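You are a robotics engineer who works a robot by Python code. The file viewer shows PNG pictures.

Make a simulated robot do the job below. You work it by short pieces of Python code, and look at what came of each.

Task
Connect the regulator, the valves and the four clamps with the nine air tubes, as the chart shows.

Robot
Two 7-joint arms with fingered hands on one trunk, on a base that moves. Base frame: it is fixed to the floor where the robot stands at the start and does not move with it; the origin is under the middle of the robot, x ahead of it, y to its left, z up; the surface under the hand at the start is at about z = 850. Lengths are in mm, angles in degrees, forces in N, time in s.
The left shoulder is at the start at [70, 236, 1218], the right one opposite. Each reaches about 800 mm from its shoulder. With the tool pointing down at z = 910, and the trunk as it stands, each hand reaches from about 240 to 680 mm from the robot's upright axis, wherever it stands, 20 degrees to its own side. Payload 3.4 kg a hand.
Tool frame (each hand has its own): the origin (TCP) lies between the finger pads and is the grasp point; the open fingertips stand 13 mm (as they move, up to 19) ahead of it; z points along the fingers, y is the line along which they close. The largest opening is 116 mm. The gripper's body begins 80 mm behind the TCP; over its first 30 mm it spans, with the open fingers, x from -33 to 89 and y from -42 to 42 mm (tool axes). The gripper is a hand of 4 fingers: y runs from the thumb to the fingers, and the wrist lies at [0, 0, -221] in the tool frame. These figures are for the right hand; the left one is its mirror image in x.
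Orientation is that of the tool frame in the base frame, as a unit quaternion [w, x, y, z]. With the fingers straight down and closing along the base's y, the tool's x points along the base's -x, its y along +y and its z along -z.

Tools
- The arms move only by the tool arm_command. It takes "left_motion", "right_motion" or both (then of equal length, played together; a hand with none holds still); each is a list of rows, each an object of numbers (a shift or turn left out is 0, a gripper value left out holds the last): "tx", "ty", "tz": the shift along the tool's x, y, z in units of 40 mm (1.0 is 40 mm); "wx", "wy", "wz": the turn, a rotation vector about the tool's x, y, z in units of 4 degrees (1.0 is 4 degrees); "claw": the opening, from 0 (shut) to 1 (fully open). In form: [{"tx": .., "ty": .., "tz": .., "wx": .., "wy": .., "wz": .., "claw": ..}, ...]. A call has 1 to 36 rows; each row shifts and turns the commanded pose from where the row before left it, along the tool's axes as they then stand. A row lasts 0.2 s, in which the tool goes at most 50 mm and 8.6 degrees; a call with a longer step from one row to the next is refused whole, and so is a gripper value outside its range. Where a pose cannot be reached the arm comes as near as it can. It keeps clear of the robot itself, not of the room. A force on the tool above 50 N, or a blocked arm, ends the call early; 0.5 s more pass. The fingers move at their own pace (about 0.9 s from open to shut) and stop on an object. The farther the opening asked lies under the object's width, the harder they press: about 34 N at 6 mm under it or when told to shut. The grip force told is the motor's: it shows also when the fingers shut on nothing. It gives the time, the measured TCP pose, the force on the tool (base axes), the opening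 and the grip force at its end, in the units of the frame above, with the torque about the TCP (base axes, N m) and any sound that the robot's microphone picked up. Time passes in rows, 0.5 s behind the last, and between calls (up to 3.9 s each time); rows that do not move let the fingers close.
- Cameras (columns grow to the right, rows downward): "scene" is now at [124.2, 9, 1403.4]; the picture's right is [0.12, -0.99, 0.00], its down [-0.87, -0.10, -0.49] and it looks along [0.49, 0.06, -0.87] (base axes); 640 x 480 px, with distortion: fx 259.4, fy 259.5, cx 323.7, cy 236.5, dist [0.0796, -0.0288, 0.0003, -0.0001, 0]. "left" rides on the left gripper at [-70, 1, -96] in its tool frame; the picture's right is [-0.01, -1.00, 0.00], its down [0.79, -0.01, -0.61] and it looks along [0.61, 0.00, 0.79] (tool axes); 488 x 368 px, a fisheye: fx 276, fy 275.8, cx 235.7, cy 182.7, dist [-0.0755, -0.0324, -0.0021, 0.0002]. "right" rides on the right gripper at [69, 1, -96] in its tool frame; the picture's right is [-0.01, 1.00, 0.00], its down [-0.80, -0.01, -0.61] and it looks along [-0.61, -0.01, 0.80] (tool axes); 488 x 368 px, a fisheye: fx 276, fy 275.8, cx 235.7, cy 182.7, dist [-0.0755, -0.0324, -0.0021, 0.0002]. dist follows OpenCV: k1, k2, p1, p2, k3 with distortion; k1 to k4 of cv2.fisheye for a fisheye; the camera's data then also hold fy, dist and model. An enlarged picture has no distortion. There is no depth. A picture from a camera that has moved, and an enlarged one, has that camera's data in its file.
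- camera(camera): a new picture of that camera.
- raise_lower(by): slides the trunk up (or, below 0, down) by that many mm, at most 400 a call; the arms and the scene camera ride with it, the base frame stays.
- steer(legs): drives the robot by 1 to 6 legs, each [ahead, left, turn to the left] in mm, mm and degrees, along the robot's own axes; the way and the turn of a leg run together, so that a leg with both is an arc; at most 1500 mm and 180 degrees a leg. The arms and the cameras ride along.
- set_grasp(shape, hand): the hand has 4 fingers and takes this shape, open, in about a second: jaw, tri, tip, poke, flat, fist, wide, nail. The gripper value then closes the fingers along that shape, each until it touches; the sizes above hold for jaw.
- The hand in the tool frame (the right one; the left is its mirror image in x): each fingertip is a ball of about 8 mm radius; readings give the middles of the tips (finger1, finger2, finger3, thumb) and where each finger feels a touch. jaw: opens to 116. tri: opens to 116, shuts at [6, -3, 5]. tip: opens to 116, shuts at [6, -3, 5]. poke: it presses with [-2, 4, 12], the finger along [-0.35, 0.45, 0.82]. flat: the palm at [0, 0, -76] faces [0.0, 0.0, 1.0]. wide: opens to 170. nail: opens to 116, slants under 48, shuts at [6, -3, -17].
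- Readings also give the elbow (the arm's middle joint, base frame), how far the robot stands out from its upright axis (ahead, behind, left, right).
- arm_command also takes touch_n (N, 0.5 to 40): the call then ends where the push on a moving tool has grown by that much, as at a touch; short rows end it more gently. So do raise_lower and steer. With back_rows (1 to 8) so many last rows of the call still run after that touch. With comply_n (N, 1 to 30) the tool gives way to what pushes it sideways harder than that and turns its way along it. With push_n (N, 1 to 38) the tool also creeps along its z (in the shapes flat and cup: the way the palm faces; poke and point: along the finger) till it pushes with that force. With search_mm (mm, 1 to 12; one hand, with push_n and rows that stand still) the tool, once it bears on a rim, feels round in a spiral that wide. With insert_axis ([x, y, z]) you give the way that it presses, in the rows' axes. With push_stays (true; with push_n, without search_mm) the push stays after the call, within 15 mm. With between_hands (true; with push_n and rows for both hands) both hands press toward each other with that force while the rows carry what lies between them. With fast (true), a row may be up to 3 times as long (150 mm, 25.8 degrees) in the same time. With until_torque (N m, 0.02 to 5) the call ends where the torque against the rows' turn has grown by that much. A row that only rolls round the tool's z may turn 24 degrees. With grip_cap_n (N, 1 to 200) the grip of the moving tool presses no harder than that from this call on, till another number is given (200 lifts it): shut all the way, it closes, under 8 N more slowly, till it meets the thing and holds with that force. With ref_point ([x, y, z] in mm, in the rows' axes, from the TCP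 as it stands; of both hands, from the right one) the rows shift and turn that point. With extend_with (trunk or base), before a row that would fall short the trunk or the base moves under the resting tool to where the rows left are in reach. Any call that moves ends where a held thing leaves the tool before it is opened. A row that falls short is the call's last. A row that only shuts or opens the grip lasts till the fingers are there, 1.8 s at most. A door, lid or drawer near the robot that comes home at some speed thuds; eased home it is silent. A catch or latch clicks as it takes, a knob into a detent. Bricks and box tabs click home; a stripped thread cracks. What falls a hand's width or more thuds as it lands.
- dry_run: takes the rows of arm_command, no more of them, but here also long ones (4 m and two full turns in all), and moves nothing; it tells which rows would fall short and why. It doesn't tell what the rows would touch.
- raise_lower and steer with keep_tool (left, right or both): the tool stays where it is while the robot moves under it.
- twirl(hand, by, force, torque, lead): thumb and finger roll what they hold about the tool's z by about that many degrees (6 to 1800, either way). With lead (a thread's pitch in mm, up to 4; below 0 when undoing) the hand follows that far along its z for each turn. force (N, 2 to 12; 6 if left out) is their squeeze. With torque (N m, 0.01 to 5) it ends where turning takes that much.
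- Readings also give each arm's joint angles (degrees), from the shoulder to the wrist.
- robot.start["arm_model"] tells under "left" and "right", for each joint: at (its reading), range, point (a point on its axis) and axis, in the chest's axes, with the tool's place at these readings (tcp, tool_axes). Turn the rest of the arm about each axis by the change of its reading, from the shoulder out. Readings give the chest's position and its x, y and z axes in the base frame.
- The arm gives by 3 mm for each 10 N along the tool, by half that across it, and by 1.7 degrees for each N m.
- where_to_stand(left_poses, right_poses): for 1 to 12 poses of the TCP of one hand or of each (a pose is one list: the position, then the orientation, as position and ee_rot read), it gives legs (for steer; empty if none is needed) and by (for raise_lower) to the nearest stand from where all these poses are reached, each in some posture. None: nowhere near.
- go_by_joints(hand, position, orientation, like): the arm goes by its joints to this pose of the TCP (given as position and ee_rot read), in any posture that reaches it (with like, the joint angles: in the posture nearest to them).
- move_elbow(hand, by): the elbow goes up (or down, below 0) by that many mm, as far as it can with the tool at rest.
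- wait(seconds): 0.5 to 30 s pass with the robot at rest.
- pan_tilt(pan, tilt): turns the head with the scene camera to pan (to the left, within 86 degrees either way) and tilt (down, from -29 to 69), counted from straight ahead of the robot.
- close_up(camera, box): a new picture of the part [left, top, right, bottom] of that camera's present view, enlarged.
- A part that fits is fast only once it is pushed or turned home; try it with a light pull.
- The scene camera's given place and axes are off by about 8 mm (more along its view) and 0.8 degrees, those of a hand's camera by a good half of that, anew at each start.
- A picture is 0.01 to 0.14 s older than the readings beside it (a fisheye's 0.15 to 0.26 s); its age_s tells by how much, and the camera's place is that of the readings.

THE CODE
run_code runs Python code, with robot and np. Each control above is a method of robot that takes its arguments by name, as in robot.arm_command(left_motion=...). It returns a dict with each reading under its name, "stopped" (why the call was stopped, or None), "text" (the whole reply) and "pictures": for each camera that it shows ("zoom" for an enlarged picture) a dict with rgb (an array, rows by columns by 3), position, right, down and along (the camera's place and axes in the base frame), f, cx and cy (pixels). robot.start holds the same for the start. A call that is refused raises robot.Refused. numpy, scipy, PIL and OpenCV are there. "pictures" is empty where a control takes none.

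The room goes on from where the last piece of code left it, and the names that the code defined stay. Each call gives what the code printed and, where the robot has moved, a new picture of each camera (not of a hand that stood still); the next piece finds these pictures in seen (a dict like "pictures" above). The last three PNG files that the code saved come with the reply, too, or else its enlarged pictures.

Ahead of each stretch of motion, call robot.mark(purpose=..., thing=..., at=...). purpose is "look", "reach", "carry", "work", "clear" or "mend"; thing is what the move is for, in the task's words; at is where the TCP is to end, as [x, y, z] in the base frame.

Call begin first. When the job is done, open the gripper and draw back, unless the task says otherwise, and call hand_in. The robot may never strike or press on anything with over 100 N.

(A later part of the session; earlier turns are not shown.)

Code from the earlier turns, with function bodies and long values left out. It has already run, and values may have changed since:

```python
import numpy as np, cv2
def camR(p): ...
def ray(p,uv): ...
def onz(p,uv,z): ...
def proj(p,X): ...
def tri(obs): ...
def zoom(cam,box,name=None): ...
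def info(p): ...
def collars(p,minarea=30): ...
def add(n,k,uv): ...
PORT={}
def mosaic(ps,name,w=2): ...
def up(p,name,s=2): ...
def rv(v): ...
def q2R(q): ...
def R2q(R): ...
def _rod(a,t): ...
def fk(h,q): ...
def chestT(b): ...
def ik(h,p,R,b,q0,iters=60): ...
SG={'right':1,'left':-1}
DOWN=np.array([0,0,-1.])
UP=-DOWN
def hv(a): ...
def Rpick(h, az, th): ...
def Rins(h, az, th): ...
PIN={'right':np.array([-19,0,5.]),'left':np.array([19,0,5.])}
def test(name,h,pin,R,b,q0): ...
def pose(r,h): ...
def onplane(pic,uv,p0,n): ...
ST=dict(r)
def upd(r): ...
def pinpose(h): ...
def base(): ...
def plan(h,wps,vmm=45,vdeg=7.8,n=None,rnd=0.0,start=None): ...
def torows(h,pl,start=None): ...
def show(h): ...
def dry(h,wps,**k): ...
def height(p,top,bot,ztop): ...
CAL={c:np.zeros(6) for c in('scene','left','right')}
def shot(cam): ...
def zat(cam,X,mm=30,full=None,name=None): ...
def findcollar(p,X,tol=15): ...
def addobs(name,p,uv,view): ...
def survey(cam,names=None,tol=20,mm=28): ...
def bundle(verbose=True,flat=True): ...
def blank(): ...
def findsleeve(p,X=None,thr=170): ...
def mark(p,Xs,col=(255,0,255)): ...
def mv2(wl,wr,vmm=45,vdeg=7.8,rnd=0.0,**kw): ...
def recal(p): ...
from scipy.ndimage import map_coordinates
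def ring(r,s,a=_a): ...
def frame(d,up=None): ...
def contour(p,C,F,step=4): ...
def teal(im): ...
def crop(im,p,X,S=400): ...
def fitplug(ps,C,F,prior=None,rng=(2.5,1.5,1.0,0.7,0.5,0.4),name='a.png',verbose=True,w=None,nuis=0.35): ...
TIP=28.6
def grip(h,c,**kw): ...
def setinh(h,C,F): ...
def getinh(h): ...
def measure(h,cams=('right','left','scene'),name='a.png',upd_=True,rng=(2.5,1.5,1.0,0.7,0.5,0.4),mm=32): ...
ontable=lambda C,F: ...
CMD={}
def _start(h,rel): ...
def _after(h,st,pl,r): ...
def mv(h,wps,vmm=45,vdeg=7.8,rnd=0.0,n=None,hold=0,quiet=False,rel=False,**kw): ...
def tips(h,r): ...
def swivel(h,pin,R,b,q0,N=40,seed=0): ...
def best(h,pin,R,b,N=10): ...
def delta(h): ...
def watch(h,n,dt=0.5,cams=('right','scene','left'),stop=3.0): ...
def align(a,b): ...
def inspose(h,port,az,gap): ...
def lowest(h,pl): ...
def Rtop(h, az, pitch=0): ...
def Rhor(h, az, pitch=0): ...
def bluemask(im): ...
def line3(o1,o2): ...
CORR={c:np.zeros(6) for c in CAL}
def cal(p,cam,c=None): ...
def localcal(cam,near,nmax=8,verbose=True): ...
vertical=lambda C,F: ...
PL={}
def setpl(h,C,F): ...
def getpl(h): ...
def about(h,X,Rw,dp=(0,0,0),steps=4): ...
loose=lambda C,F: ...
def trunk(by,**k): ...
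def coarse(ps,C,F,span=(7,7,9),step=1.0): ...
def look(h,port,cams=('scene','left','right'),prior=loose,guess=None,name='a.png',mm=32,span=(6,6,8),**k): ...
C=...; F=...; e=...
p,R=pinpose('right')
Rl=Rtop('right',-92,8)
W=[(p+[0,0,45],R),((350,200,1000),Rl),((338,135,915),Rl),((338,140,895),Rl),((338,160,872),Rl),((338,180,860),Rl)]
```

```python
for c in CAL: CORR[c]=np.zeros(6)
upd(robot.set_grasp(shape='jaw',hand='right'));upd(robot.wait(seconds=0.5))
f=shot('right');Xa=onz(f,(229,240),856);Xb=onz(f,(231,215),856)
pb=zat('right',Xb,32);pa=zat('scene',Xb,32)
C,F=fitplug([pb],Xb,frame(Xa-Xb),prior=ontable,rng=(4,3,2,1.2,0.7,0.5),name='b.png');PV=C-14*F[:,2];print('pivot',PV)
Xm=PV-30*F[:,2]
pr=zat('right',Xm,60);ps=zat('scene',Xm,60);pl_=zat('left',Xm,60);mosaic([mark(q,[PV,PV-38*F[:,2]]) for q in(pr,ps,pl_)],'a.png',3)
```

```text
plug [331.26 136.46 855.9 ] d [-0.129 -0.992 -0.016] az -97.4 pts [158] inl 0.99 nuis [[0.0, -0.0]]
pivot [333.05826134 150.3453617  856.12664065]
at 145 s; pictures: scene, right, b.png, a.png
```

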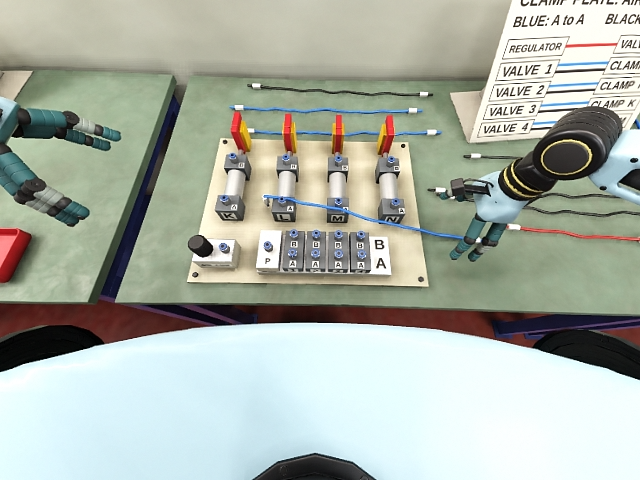

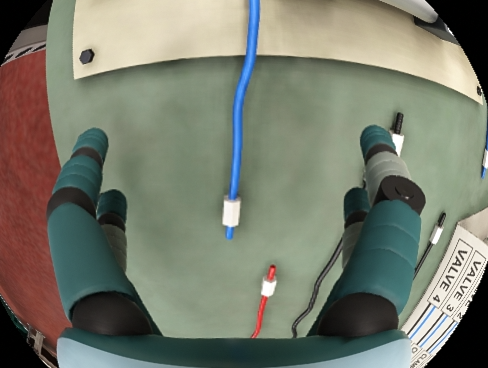

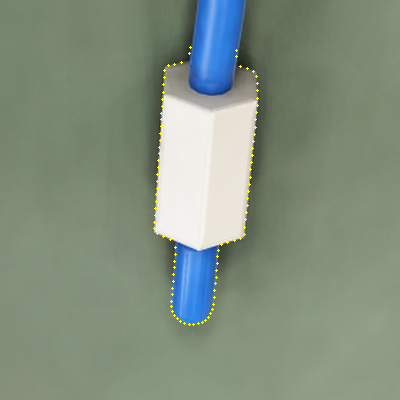

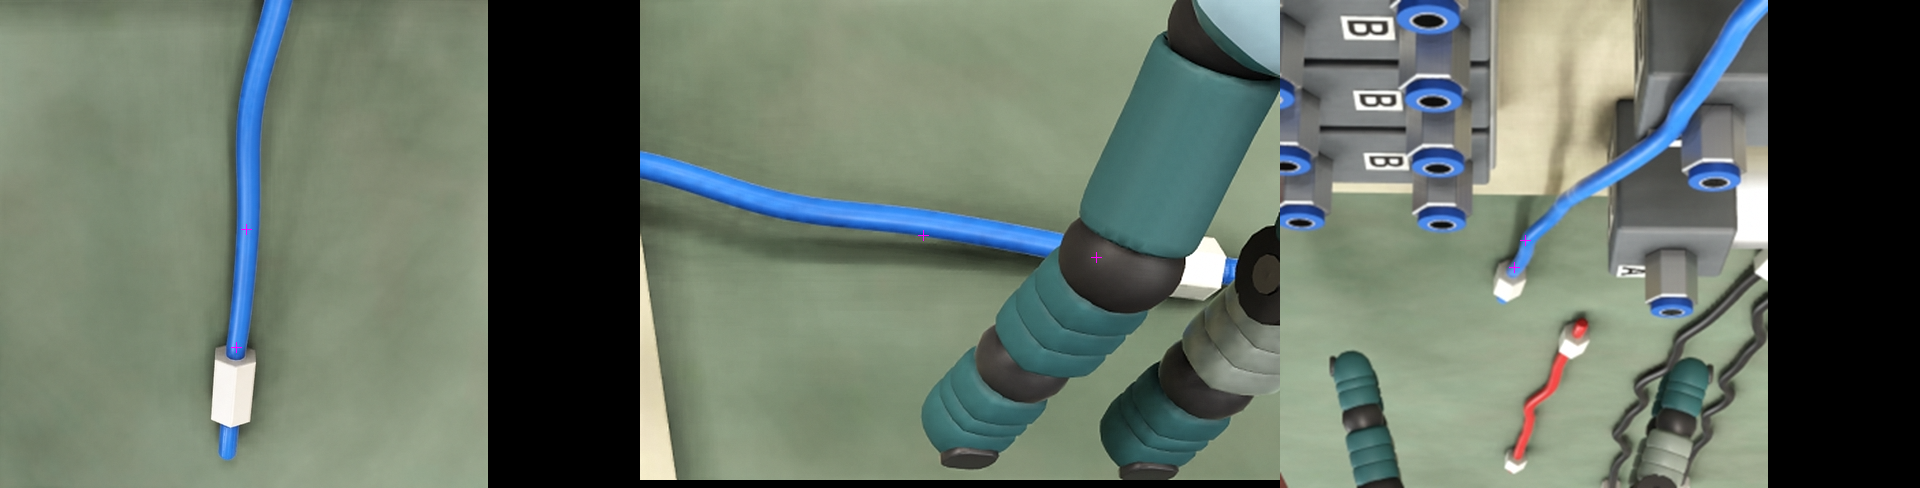

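```python
from scipy.optimize import minimize
def tubemask(im,col):
    im=cv2.GaussianBlur(im,(0,0),0.8).astype(int);R_,G_,B_=im[...,0],im[...,1],im[...,2]
    if col=='blue': m=(B_-R_>45)&(B_-G_>25)
    elif col=='red': m=(R_-G_>50)&(R_-B_>45)
    else: m=(im.max(2)<88)&(np.abs(G_-R_)<12)&(np.abs(B_-G_)<14)
    m=m.astype(np.uint8)
    if col=='black': m=cv2.morphologyEx(m,cv2.MORPH_CLOSE,np.ones((9,9),np.uint8))
    return m
def fittube(ps,PV,d0,col,L=56,zprior=None,name='a.png',verbose=True):
    ps=[p for p in ps if p is not None];s=np.arange(6,L+.1,2.5);Ds=[]
    for p in ps:
        m=tubemask(p['rgb'],col);pxmm=p['f']/((PV-p['position'])@p['along'])
        D=(cv2.distanceTransform(m,cv2.DIST_L2,5)-cv2.distanceTransform(1-m,cv2.DIST_L2,5))/pxmm
        D=np.where(D>4.2,1.0,D);Ds.append(cv2.GaussianBlur(np.clip(D,-4,3.2),(0,0),0.35*pxmm))
    Fr=frame(d0)
    def curve(x,s=s): 
        return PV+Fr[:,0]*x[4]+Fr[:,1]*x[5]+np.outer(s,Fr[:,2])+np.outer(s/L*x[0]+(s/L)*(s/L-1)*x[2],Fr[:,0])+np.outer(s/L*x[1]+(s/L)*(s/L-1)*x[3],Fr[:,1])
    def cost(x):
        X=curve(x);c=0
        for p,D in zip(ps,Ds):
            uv=proj(p,X);v=map_coordinates(D,[uv[:,1],uv[:,0]],order=1,mode='constant',cval=-1);c-=np.maximum(v,-1.0+0.1*v).mean()
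        c+=0.001*(x[2]**2+x[3]**2)+0.15*(x[4]**2+x[5]**2)+0.0002*(x[0]**2+x[1]**2)+0.05*(np.minimum(X[:,2]-852,0)**2).mean()
        if zprior is not None: c+=0.05*(X[-6,2]-zprior)**2
        return c
    st=sorted(([a,b,0,0,0,0] for a in np.arange(-12,25,3.) for b in np.arange(-24,25,3.)),key=cost)[:3]
    x=min((minimize(cost,x0,method='Powell') for x0 in st),key=lambda r:r.fun).x
    X=curve(x,np.arange(0,L+.1,1.0));al=np.r_[0,np.cumsum(np.linalg.norm(np.diff(X,axis=0),axis=1))]
    fn=lambda a:np.array([np.interp(a,al,X[:,k]) for k in range(3)])
    if name: mosaic([crop(mark(p,[fn(a) for a in(0,19,38,L-2)],(255,255,0)),p,fn(25)) for p in ps],name,len(ps))
    if verbose: print('tube',[fn(a).round(1).tolist() for a in(0,19,38,L-2)],'cost',round(cost(x),2))
    return fn
fn=fittube([pr,ps,pl_],PV,-F[:,2],'blue')
```

```text
tube [[333.2, 150.3, 856.2], [336.0, 168.8, 859.5], [338.0, 187.5, 862.4], [339.1, 203.3, 864.4]] cost -8.31
at 145 s; pictures: a.png
```

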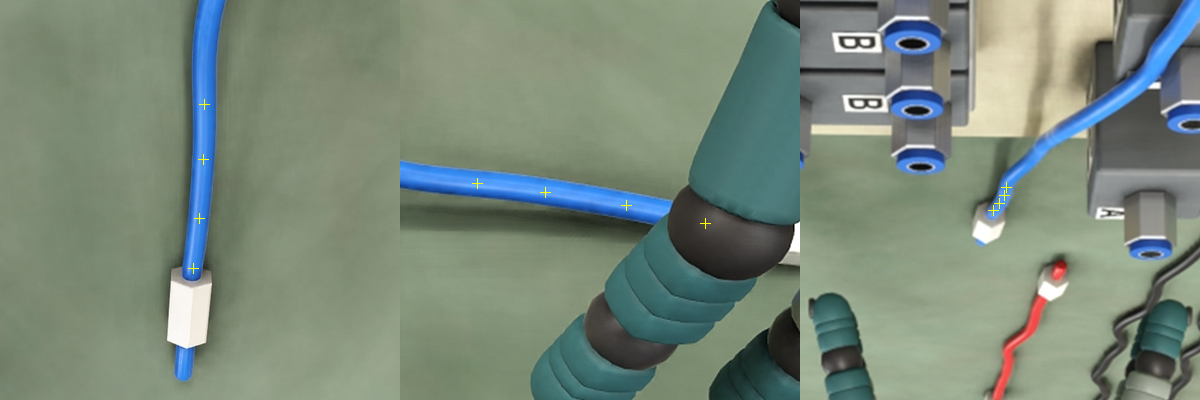

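```python
PIN['right']=np.array([19,0,9.]);PIN['left']=np.array([-19,0,9.])
def Dgrasp(h,fn,L=39,alpha=22,side=1):
    G=fn(L);t=fn(0)-G;t/=np.linalg.norm(t);az=np.degrees(np.arctan2(t[1],t[0]));el=np.degrees(np.arcsin(t[2]))+alpha
    u=hv(az)*np.cos(np.radians(el))+UP*np.sin(np.radians(el));z=hv(az)*np.sin(np.radians(el))+DOWN*np.cos(np.radians(el))
    x=-u*SG[h]*side;return G,np.array([x,np.cross(z,x),z]).T,az,el
G,Rg,az,el=Dgrasp('right',fn);print(G,az,el)
robot.mark(purpose='mend',thing='blue air tube',at=(G-Rg@PIN['right']).round(1).tolist())
CMD['right']=pose(ST,'right')
r=mv('right',[(G+[0,0,25],Rg,0.15),(G,Rg,0.15)],vmm=20,vdeg=5,rnd=0.4,hold=1);tips('right',r)
r=grip('right',0.0,grip_cap_n=12);tips('right',r)
im1=cal(zoom('right',[160,80,320,260]),'right')
p,R=pinpose('right');Rv=Rtop('right',az,0)
r=mv('right',[(p+[0,5,30],R),(p+[10,50,125],Rv)],vmm=25,rnd=0.5,hold=3);tips('right',r)
p,R=pose(ST,'right');PVh=p+R@np.array([-17.2,0,23.6])
mosaic([im1]+[mark(q,[PVh,PVh+43*DOWN]) for q in [zat(c,PVh+15*DOWN,45) for c in('right','scene','left')]],'a.png',2)
```

```text
[338.10061196 188.48858676 862.50854146] -97.3083220093349 12.738768104525546
right pinch [337.4 188.6 862.4] z [-0.025 -0.224 -0.974] F [0.1, -0.5, -0.7] w 16.3 gf 0.0 q [69.1, 70.8, -92.8, 125.5, 65.0, -87.5, 64.6] elbow [156.7, -10.9, 1170.7]
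  err [-0.6  0.1 -0.1] [-0.28 -0.1   0.39]
 tips [[18.6, 16.1, 4.9], [-19.0, 16.5, 4.4], [-18.7, -17.5, 3.9], [18.9, -16.7, 6.0]] z [866.5 875.4 875.8 865.3] touch None
right pinch [337.3 188.9 862.2] z [-0.025 -0.221 -0.975] F [-0.8, -0.3, -0.3] w 0.0 gf 7.2 q [69.0, 70.8, -92.8, 125.5, 65.0, -87.5, 64.6] elbow [156.7, -10.9, 1170.7]
 tips [[19.2, 9.8, 5.7], [-18.7, 6.0, 5.2], [-18.6, -5.6, 5.4], [18.3, -8.3, 5.9]] touch None
 tips [[19.2, 9.8, 5.7], [-18.7, 6.0, 5.2], [-18.6, -5.6, 5.4], [18.3, -8.3, 5.9]] z [865.4 874.3 874.1 865.4] touch None
right pinch [347.2 239.9 985.5] z [ 0.002 -0.006 -1.   ] F [0.2, -0.3, 0.0] w 0.0 gf 12.5 q [78.7, 74.0, -78.0, 131.0, 88.2, -93.0, 62.8] elbow [149.5, -16.2, 1202.9]
  err [-0.   1.1 -1.6] [-0.33 -0.14  0.41]
 tips [[19.2, 9.8, 5.7], [-19.3, 5.1, 4.9], [-19.3, -4.5, 6.2], [19.2, -5.6, 7.0]] z [988.8 989.8 988.5 987.5] touch None
at 150 s; pictures: scene, right, a.png
```

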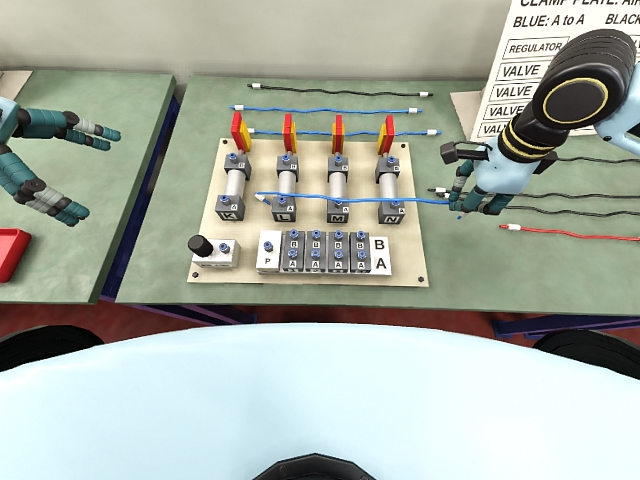

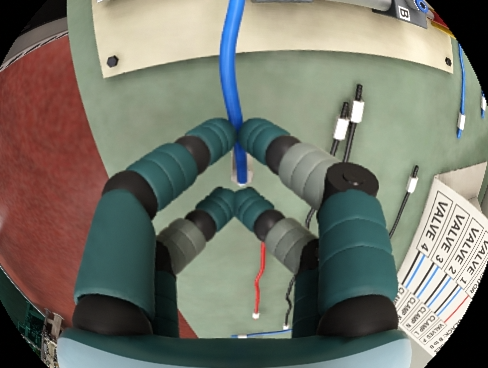

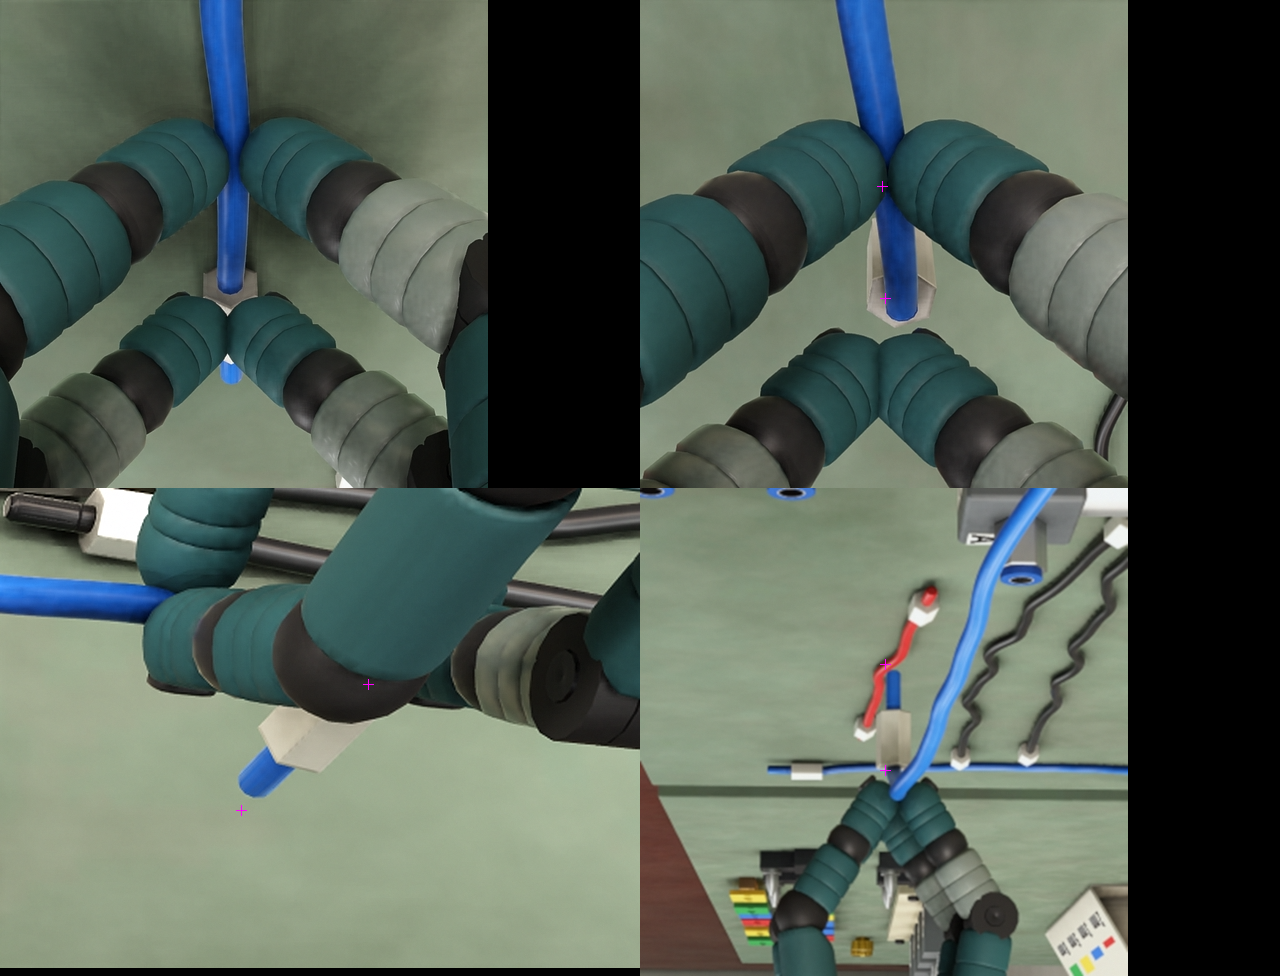

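```python
def hang(h,cams=('scene','left','right'),guess=None,name='a.png',span=(7,7,7)):
    C,F=guess or getpl(h)
    ps=[zat(c,C+F[:,2]*8,34) for c in cams];C=coarse(ps,C,F,span)
    C,F=fitplug(ps,C,F,prior=lambda C,F:F[:2,2]/0.05,nuis=0.5,name=name,rng=(2,1.5,1,0.7,0.5,0.4));setpl(h,C,F);print('pivot in hand',PL[h][0].round(1));return C,F
def overport(h,port,R,gap):
    tcp=PORT[port]+[0,0,gap+TIP+14]-R@PL[h][0];return tcp+R@PIN[h]
C,F=hang('right',guess=(PVh+14*DOWN+[3,0,3],frame(DOWN,[0,1,0])),name='b.png')
p,R=pinpose('right');Rv=Rtop('right',-105,0);Ph=overport('right','NA',Rv,7)
robot.mark(purpose='carry',thing='blue air tube to clamp N port A',at=(Ph-Rv@PIN['right']).round(1).tolist())
r=mv('right',[(Ph+[-8,-25,22],Rv),(Ph+[0,0,10],Rv),(Ph,Rv)],vmm=22,rnd=0.4,hold=3)
C,F,e=look('right','NA');setpl('right',C,F);print(PL['right'][0])
```

```text
plug [345.92 202.96 959.57] d [-0.003 -0.006 -1.   ] az -114.3 pts [76, 54, 55] inl 0.94 nuis [[0.0, -0.1], [-0.0, 0.0], [-0.1, -0.1]]
pivot in hand [-17.7   3.1  21.1]
right pinch [395.7 359.  991.8] z [ 0.002  0.001 -1.   ] F [0.5, -1.0, 0.8] w 0.0 gf 12.0 q [82.5, 45.9, -81.4, 117.3, 86.7, -95.1, 85.1] elbow [258.1, 64.6, 1197.0]
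  err [0.5 2.1 0.8] [ 0.07 -0.09  0.21]
plug [391.26 320.77 964.08] d [ 0.009 -0.025 -1.   ] az -70.5 pts [94, 51, 62] inl 0.91 nuis [[-0.0, -0.1], [0.0, -0.0], [-0.1, 0.0]]
tip-port [ 2.74 -0.52  6.23]
[-18.78271154   5.27024779  22.7041904 ]
at 153 s; pictures: scene, right, b.png, a.png
```

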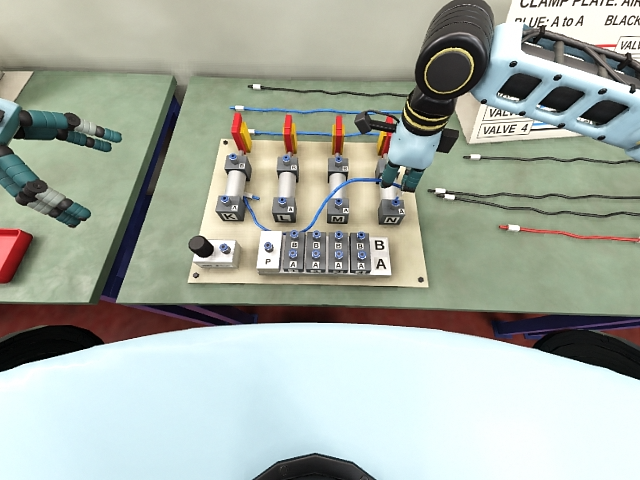

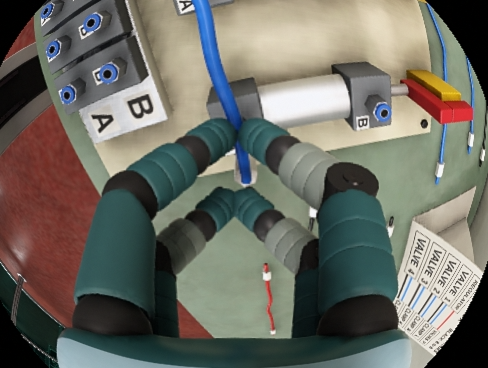

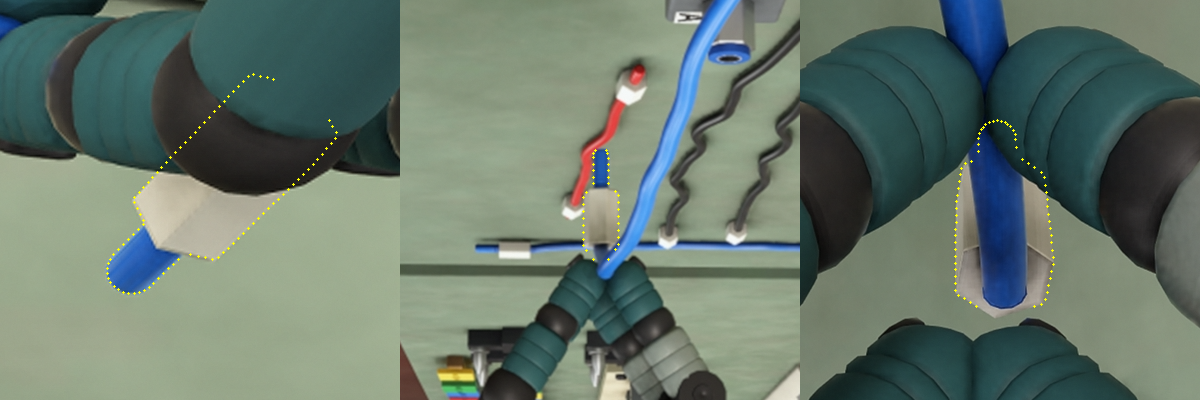

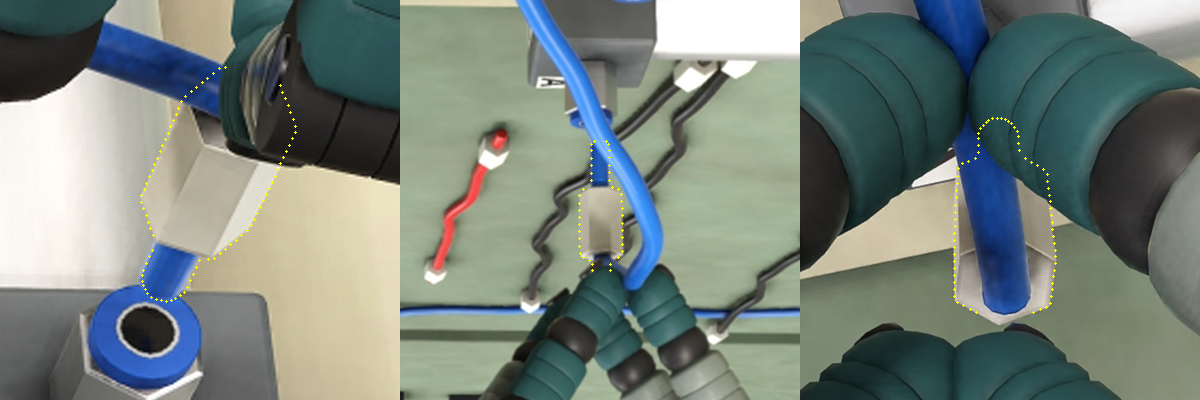

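```python
def centre(h,port,e,tol=0.85,nmax=4,cams=('scene','left','right')):
    for i in range(nmax):
        if np.linalg.norm(e[:2])<tol: break
        p,R=pinpose(h);mv(h,[(p-e*[0.9,0.9,0],R)],n=1,hold=2,rel=True,quiet=True)
        C,F,e=look(h,port,cams,span=(4,4,4));setpl(h,C,F)
    return e
e=centre('right','NA',e)
if np.linalg.norm(e[:2])<0.85:
    r=trunk(-(e[2]+5));upd(robot.wait(seconds=0.5));show('right')
    C,F,e=look('right','NA',span=(3,3,5));setpl('right',C,F);print(PL['right'][0])
```

```text
plug [390.47 323.44 963.89] d [-0.009 -0.082 -0.997] az -96.5 pts [61, 42, 36] inl 0.9 nuis [[-0.0, 0.0], [0.0, -0.0], [-0.0, 0.0]]
tip-port [1.43 0.53 6.13]
plug [388.17 320.98 963.72] d [ 0.009 -0.002 -1.   ] az -14.8 pts [92, 46, 56] inl 0.89 nuis [[-0.0, -0.0], [-0.0, -0.0], [0.0, -0.0]]
tip-port [-0.34  0.35  5.86]
right pinch [391.6 357.9 980.7] z [ 0.002  0.001 -1.   ] F [-0.1, 0.1, -0.2] w 0.0 gf 11.8 q [84.3, 46.4, -82.7, 118.2, 87.8, -94.5, 85.7] elbow [256.3, 63.6, 1190.3]
plug [388.46 320.04 955.  ] d [ 0.025  0.013 -1.   ] az 26.6 pts [81, 50, 55] inl 0.94 nuis [[0.0, -0.0], [-0.0, 0.0], [0.0, -0.1]]
tip-port [ 0.4  -0.16 -2.85]
[-18.6571229    6.34633555  20.68127942]
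at 156 s; pictures: scene, right, left, a.png
```

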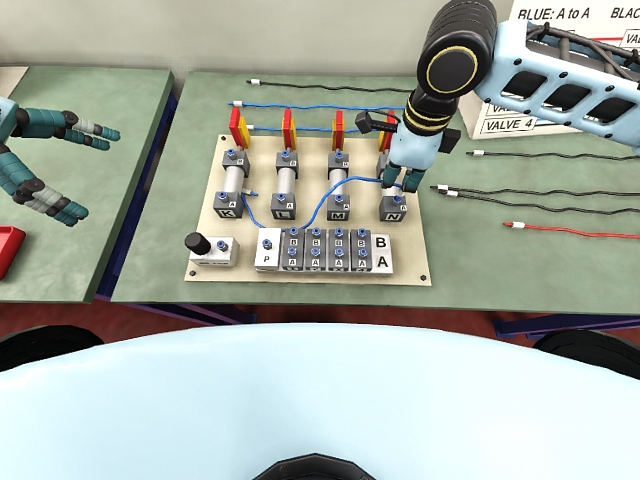

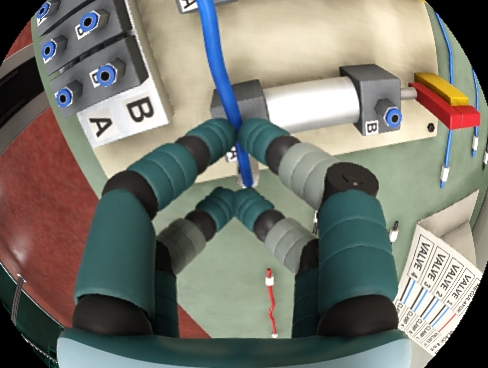

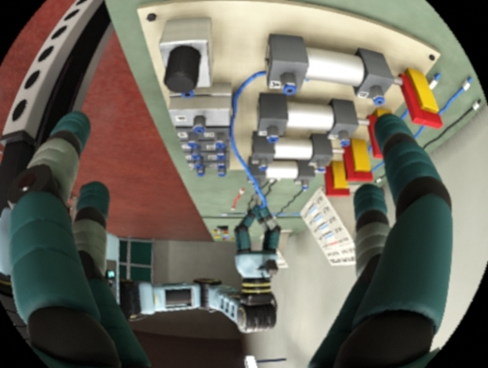

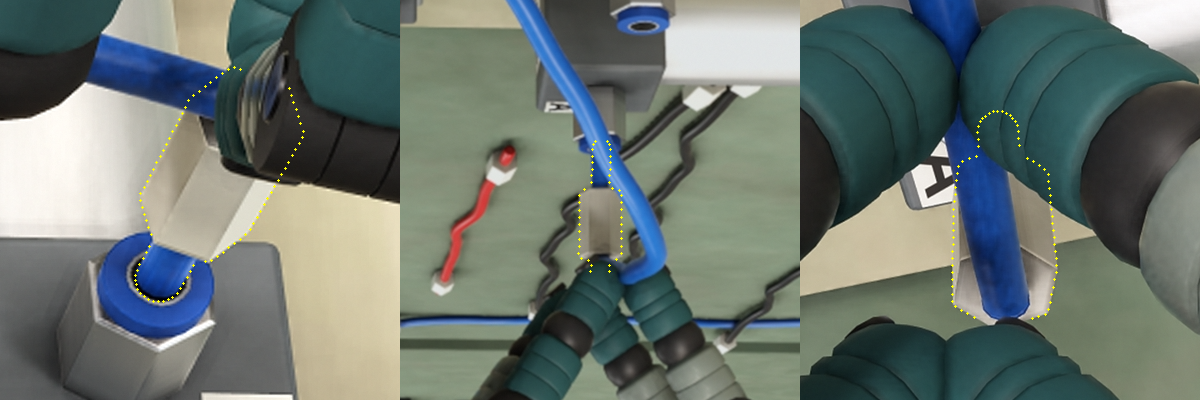

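```python
robot.mark(purpose='work',thing='blue air tube into clamp N port A',at=(pose(ST,'right')[0]-[0,0,20]).round(1).tolist())
def sound(r): print([l for l in r['text'].split('\n') if 'sound' in l or 'click' in l or 'heard' in l])
r=upd(robot.raise_lower(by=-11,touch_n=4));show('right');tips('right',r);sound(r)
C,F,e=look('right','NA',guess=(C,F),span=(3,3,5))
```

```text
right pinch [392.3 357.6 970. ] z [ 0.004 -0.002 -1.   ] F [-0.7, -0.4, 2.8] w 0.0 gf 12.1 q [84.2, 46.2, -82.6, 118.1, 87.7, -94.6, 85.8] elbow [255.5, 64.1, 1179.2]
 tips [[19.2, 9.8, 5.7], [-19.3, 5.1, 4.9], [-19.3, -4.5, 6.2], [19.2, -5.6, 7.0]] z [973.3 974.1 972.8 972. ] touch None
[]
plug [389.61 318.88 952.99] d [-0.015  0.049 -0.999] az 106.6 pts [71, 46, 55] inl 0.88 nuis [[-0.0, -0.0], [-0.1, -0.0], [0.0, 0.0]]
tip-port [ 0.41 -0.27 -4.84]
at 158 s; pictures: scene, right, left, a.png
```

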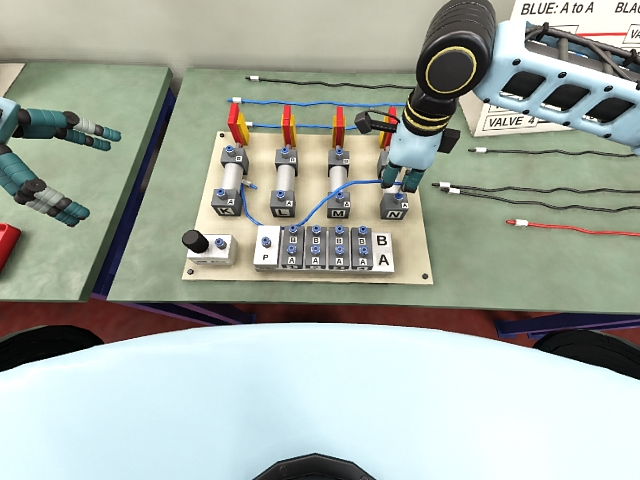

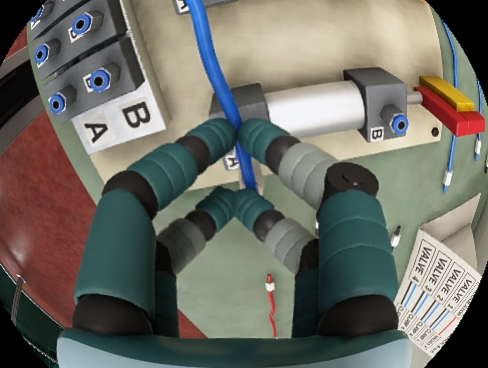

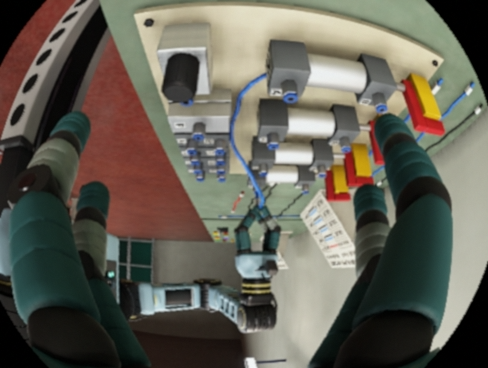

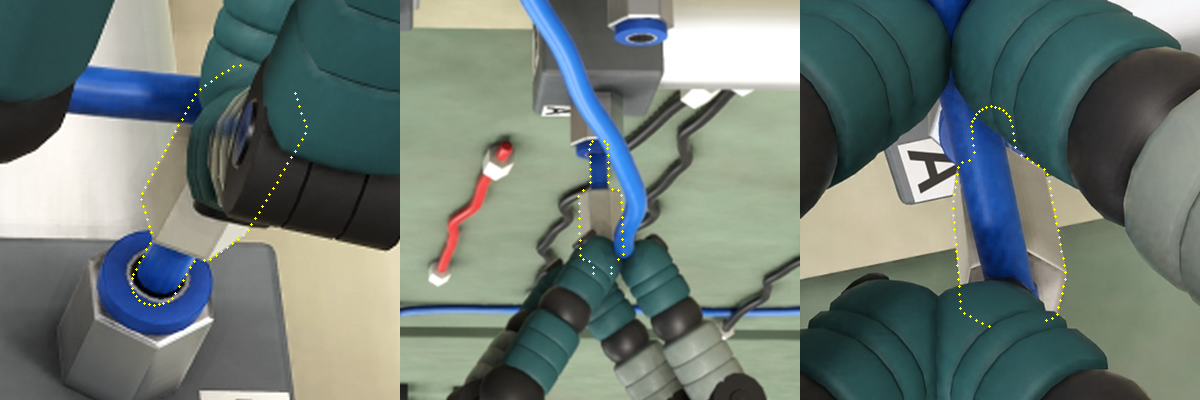

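```python
r=upd(robot.raise_lower(by=-14,touch_n=18));show('right');tips('right',r);sound(r);print(r['text'][-400:])
C,F,e=look('right','NA',guess=(PORT['NA']+[0,0,17],frame(DOWN,F[:,0])),span=(2,2,7))
```

```text
right pinch [390.8 357.6 959. ] z [ 0.003 -0.008 -1.   ] F [-2.5, 0.9, 5.0] w 0.0 gf 12.3 q [84.4, 46.0, -82.4, 118.0, 87.9, -95.1, 85.8] elbow [258.8, 62.2, 1164.3]
 tips [[19.2, 9.8, 5.7], [-19.2, 2.3, 3.4], [-19.5, -8.5, 5.9], [19.2, -5.6, 7.0]] z [962.3 964.8 962.3 960.9] touch None
[]
 -5.6, 7.0]]
right_joint angles: [84.4, 46.0, -82.4, 118.0, 87.9, -95.1, 85.8]
right_elbow: [258.8, 62.2, 1164.3]
trunk travel left (down, up): [-688.0, 252.0]
robot x, y, heading: [-16.4, 478.9, -0.8]
stands out: [457.0, 263.0, 570.0, 476.0]
chest position: [-16.2, 480.6, 1180.7]
chest axes: [[0.9999, -0.0109, -0.0007], [0.0109, 0.9999, -0.0014], [0.0007, 0.0014, 1.0]]
head pan, tilt: [0.0, 66.0]
plug [386.9  321.44 950.51] d [-0.041  0.028 -0.999] az 145.0 pts [50, 30, 58] inl 0.94 nuis [[0.0, -0.0], [0.0, -0.0], [-0.1, -0.0]]
tip-port [-3.04  1.69 -7.32]
at 160 s; pictures: scene, right, left, a.png
```

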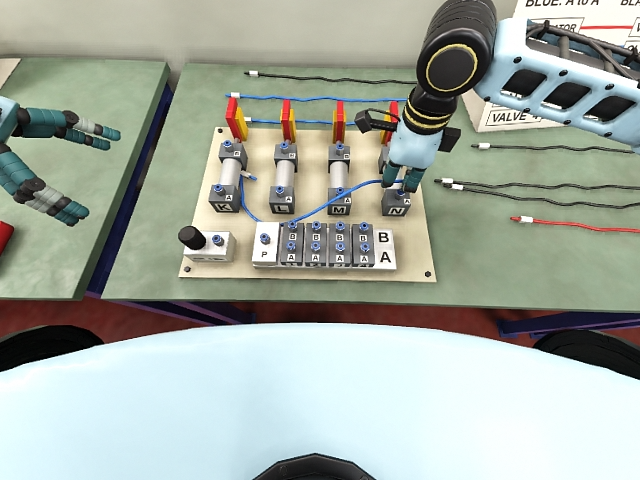

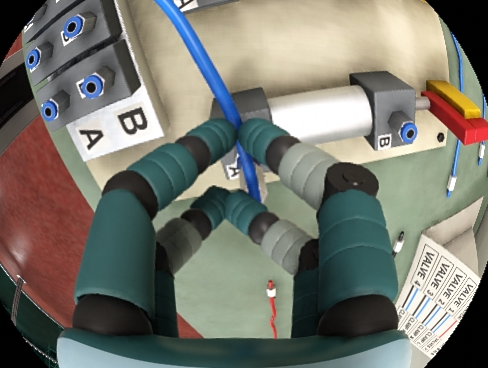

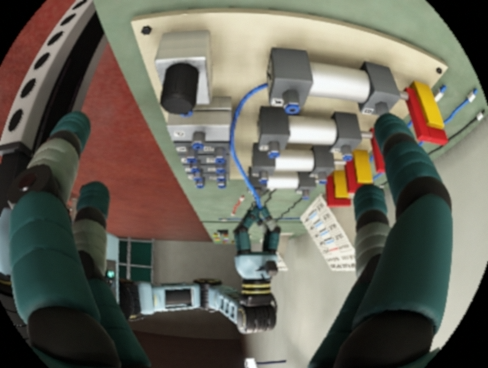

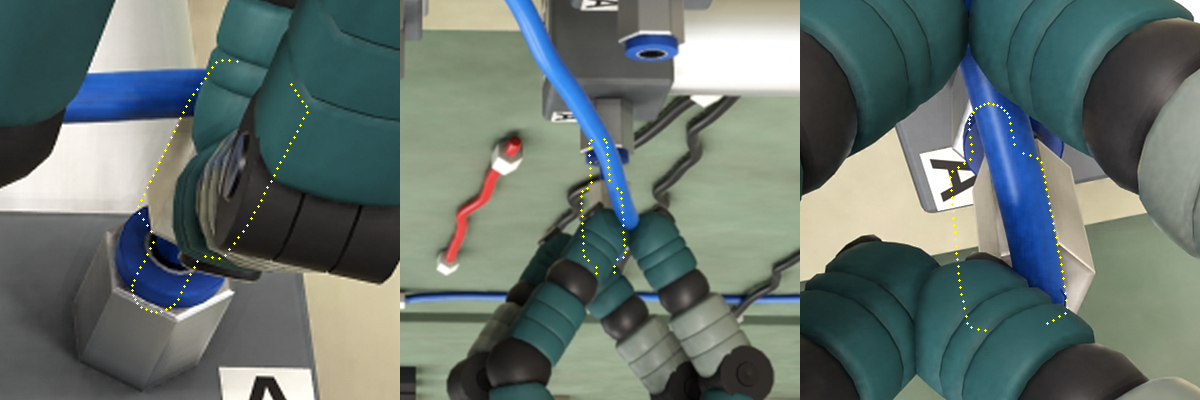

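```python
p,R=pinpose('right');CMD['right']=pose(ST,'right')
r=mv('right',[(p+[3,0,8],R),(p+[6,-1,13],R)],n=3,hold=2,rel=True);tips('right',r)
def inport(port): 
    def f(C,F):
        d=F[:,2];t=(PORT[port][2]-2-C[2])/d[2];return np.r_[((C+t*d)-PORT[port])[:2]/0.4,d[:2]/0.15]
    return f
C,F,e=look('right','NA',guess=(PORT['NA']+[1,0,20],frame([-0.05,0,-1],F[:,0])),span=(2,2,7),prior=inport('NA'))
```

```text
right pinch [396.3 357.5 967.5] z [ 0.001 -0.004 -1.   ] F [-0.7, 0.8, 0.9] w 0.0 gf 12.3 q [85.3, 45.7, -81.4, 116.7, 89.1, -96.2, 84.8] elbow [260.2, 64.2, 1167.6]
  err [-0.5  0.9 -4.5] [ 0.18  0.14 -0.  ]
 tips [[19.2, 9.8, 5.7], [-19.2, 2.3, 3.4], [-19.5, -8.5, 5.9], [19.2, -5.6, 7.0]] z [970.8 973.3 970.8 969.5] touch None
plug [389.08 319.69 947.53] d [-0.015  0.027 -1.   ] az 118.8 pts [76, 48, 56] inl 0.83 nuis [[0.0, 0.0], [0.1, 0.0], [-0.1, -0.0]]
tip-port [ -0.12  -0.11 -10.32]
at 162 s; pictures: scene, right, a.png
```

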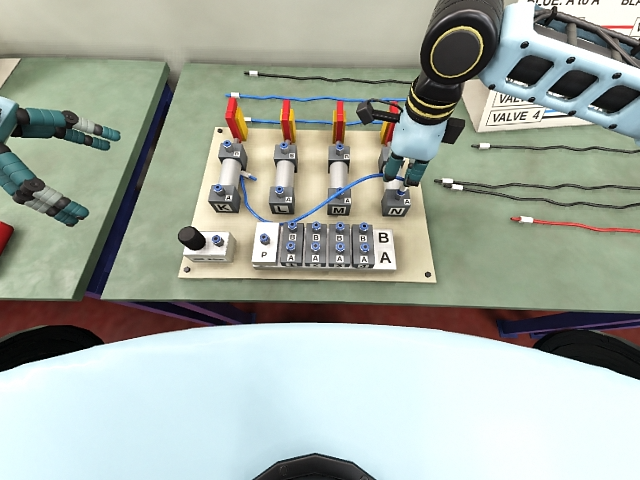

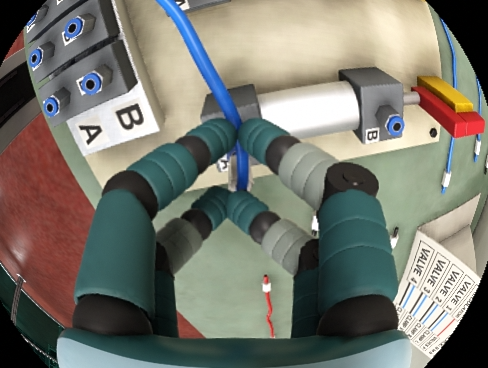

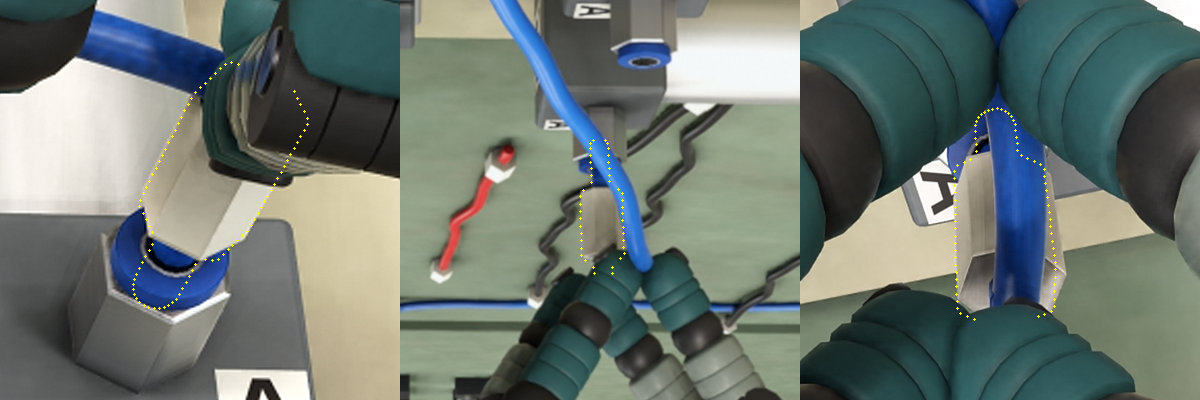

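```python
setpl('right',C,F);print(PL['right'][0].round(1))
def notch(h):
    T=np.array(ST[h+'_fingertips']);k=T[:,0]*SG[h]<0;return T[k].mean(0)
p,R=pose(ST,'right');nt=p+R@notch('right');d=PORT['NA']-nt;d[2]=0;print(d)
pp,R=pinpose('right')
r=mv('right',[(pp+d*0.5+[0,0,3],R),(pp+d+[0,0,2],R)],n=3,hold=1,rel=True);tips('right',r)
r=upd(robot.raise_lower(by=-14,touch_n=18));show('right');tips('right',r);sound(r);print([k for k in r if k not in robot.start])
C,F,e=look('right','NA',guess=(PORT['NA']+[0,0,14],frame(DOWN,F[:,0])),span=(1,1,5),prior=inport('NA'))
```

```text
[-19.7   3.   15.2]
[ 5.31302026 -0.70245657  0.        ]
right pinch [403.2 355.5 969.3] z [ 0.001 -0.004 -1.   ] F [-0.2, 0.2, 0.1] w 0.0 gf 11.9 q [85.4, 45.4, -81.3, 115.5, 89.2, -96.4, 84.0] elbow [260.4, 63.4, 1170.6]
  err [ 1.6 -1.3 -0.2] [-0.  0.  0.]
 tips [[19.2, 9.8, 5.7], [-19.2, 2.3, 3.4], [-19.5, -8.5, 5.9], [19.2, -5.6, 7.0]] z [972.6 975.1 972.6 971.3] touch None
right pinch [401.5 355.4 961.1] z [ 0.002 -0.009 -1.   ] F [-2.0, 2.1, 12.0] w 0.0 gf 5.0 q [85.9, 45.2, -81.2, 115.0, 89.7, -96.9, 83.9] elbow [263.6, 65.0, 1155.9]
 tips [[19.0, 10.2, 6.4], [-18.8, 3.4, 2.8], [-19.5, -8.5, 5.9], [19.2, -5.6, 7.0]] z [963.8 967.7 964.5 963.1] touch None
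[]
[]
plug [389.82 319.37 947.04] d [-0.054  0.062 -0.997] az 130.7 pts [109, 39, 60] inl 0.89 nuis [[0.0, 0.0], [0.1, 0.0], [-0.1, 0.0]]
tip-port [ -0.5    0.59 -10.72]
at 165 s; pictures: scene, right, left, a.png
```

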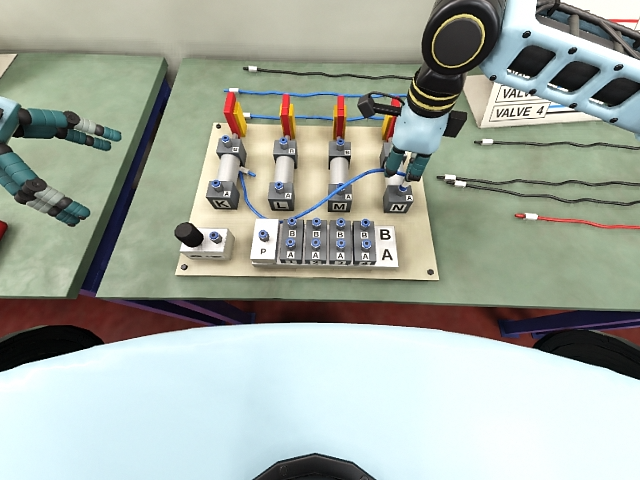

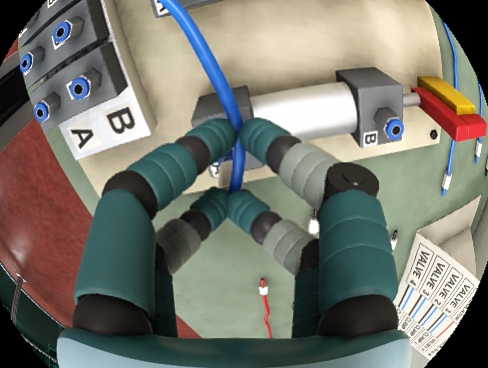

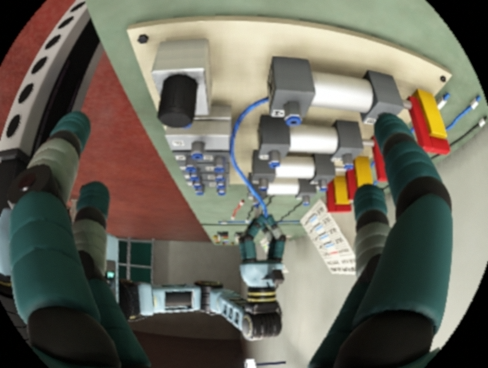

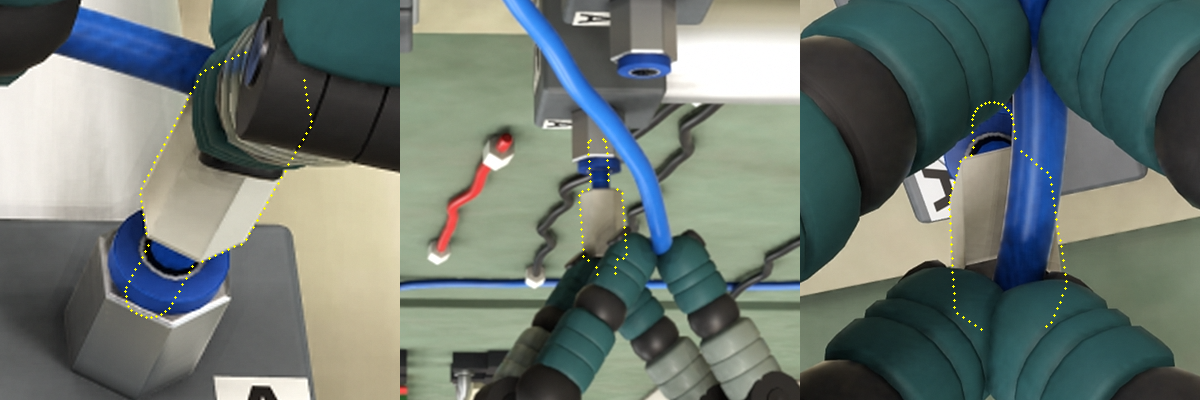

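```python
import inspect
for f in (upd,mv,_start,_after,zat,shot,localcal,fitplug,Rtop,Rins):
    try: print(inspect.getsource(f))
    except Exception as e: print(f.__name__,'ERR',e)
ps=[zat(c,PORT['NA']+[0,0,18],40) for c in ('scene','left','right')]
mosaic([cv2.resize(p['rgb'],(520,400)) for p in ps],'a.png',3)
up(shot('scene'),'b.png',2)
```

```text
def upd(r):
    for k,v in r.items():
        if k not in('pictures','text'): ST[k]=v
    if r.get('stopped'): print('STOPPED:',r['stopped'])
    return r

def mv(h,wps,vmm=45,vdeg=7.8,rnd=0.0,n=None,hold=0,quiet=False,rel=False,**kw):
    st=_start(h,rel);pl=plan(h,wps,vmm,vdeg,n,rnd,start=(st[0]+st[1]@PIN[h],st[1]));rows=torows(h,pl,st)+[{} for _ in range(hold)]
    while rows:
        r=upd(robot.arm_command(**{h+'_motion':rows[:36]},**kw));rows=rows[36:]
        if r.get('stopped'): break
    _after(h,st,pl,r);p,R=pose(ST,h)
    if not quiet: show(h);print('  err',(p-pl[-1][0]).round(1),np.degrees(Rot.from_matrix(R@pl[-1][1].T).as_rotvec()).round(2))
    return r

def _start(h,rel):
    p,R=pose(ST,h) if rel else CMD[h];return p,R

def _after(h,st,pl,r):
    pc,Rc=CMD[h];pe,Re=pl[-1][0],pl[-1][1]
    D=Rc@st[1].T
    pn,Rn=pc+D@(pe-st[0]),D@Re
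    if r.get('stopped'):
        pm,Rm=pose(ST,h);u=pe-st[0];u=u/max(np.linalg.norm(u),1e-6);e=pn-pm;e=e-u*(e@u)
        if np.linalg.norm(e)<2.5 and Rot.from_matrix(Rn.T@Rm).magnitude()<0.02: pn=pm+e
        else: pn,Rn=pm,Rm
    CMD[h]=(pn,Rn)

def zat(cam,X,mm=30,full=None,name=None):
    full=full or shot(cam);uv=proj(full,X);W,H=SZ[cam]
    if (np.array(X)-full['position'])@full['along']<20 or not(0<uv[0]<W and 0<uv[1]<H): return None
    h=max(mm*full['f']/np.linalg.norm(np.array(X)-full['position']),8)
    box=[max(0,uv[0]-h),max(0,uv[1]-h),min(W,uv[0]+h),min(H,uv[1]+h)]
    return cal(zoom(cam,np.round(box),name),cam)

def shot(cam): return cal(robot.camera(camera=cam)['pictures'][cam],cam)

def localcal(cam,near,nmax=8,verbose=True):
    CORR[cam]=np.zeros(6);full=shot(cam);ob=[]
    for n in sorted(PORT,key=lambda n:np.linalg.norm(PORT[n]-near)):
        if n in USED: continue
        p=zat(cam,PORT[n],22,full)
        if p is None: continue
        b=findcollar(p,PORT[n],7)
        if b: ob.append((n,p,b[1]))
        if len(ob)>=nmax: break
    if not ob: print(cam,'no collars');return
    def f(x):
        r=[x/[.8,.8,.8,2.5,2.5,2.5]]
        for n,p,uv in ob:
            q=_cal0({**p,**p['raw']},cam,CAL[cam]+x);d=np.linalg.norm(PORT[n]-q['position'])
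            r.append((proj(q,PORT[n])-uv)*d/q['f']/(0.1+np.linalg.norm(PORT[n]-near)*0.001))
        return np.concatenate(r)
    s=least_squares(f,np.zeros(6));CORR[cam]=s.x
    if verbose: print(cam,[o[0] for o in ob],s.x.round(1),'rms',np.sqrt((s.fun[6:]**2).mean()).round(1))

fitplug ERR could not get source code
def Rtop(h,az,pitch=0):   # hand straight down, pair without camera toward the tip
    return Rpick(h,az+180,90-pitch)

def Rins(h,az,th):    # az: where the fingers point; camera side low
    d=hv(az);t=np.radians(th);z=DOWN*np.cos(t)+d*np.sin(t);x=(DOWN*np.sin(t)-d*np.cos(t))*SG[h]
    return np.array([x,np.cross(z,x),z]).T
at 165 s; pictures: a.png, b.png
```

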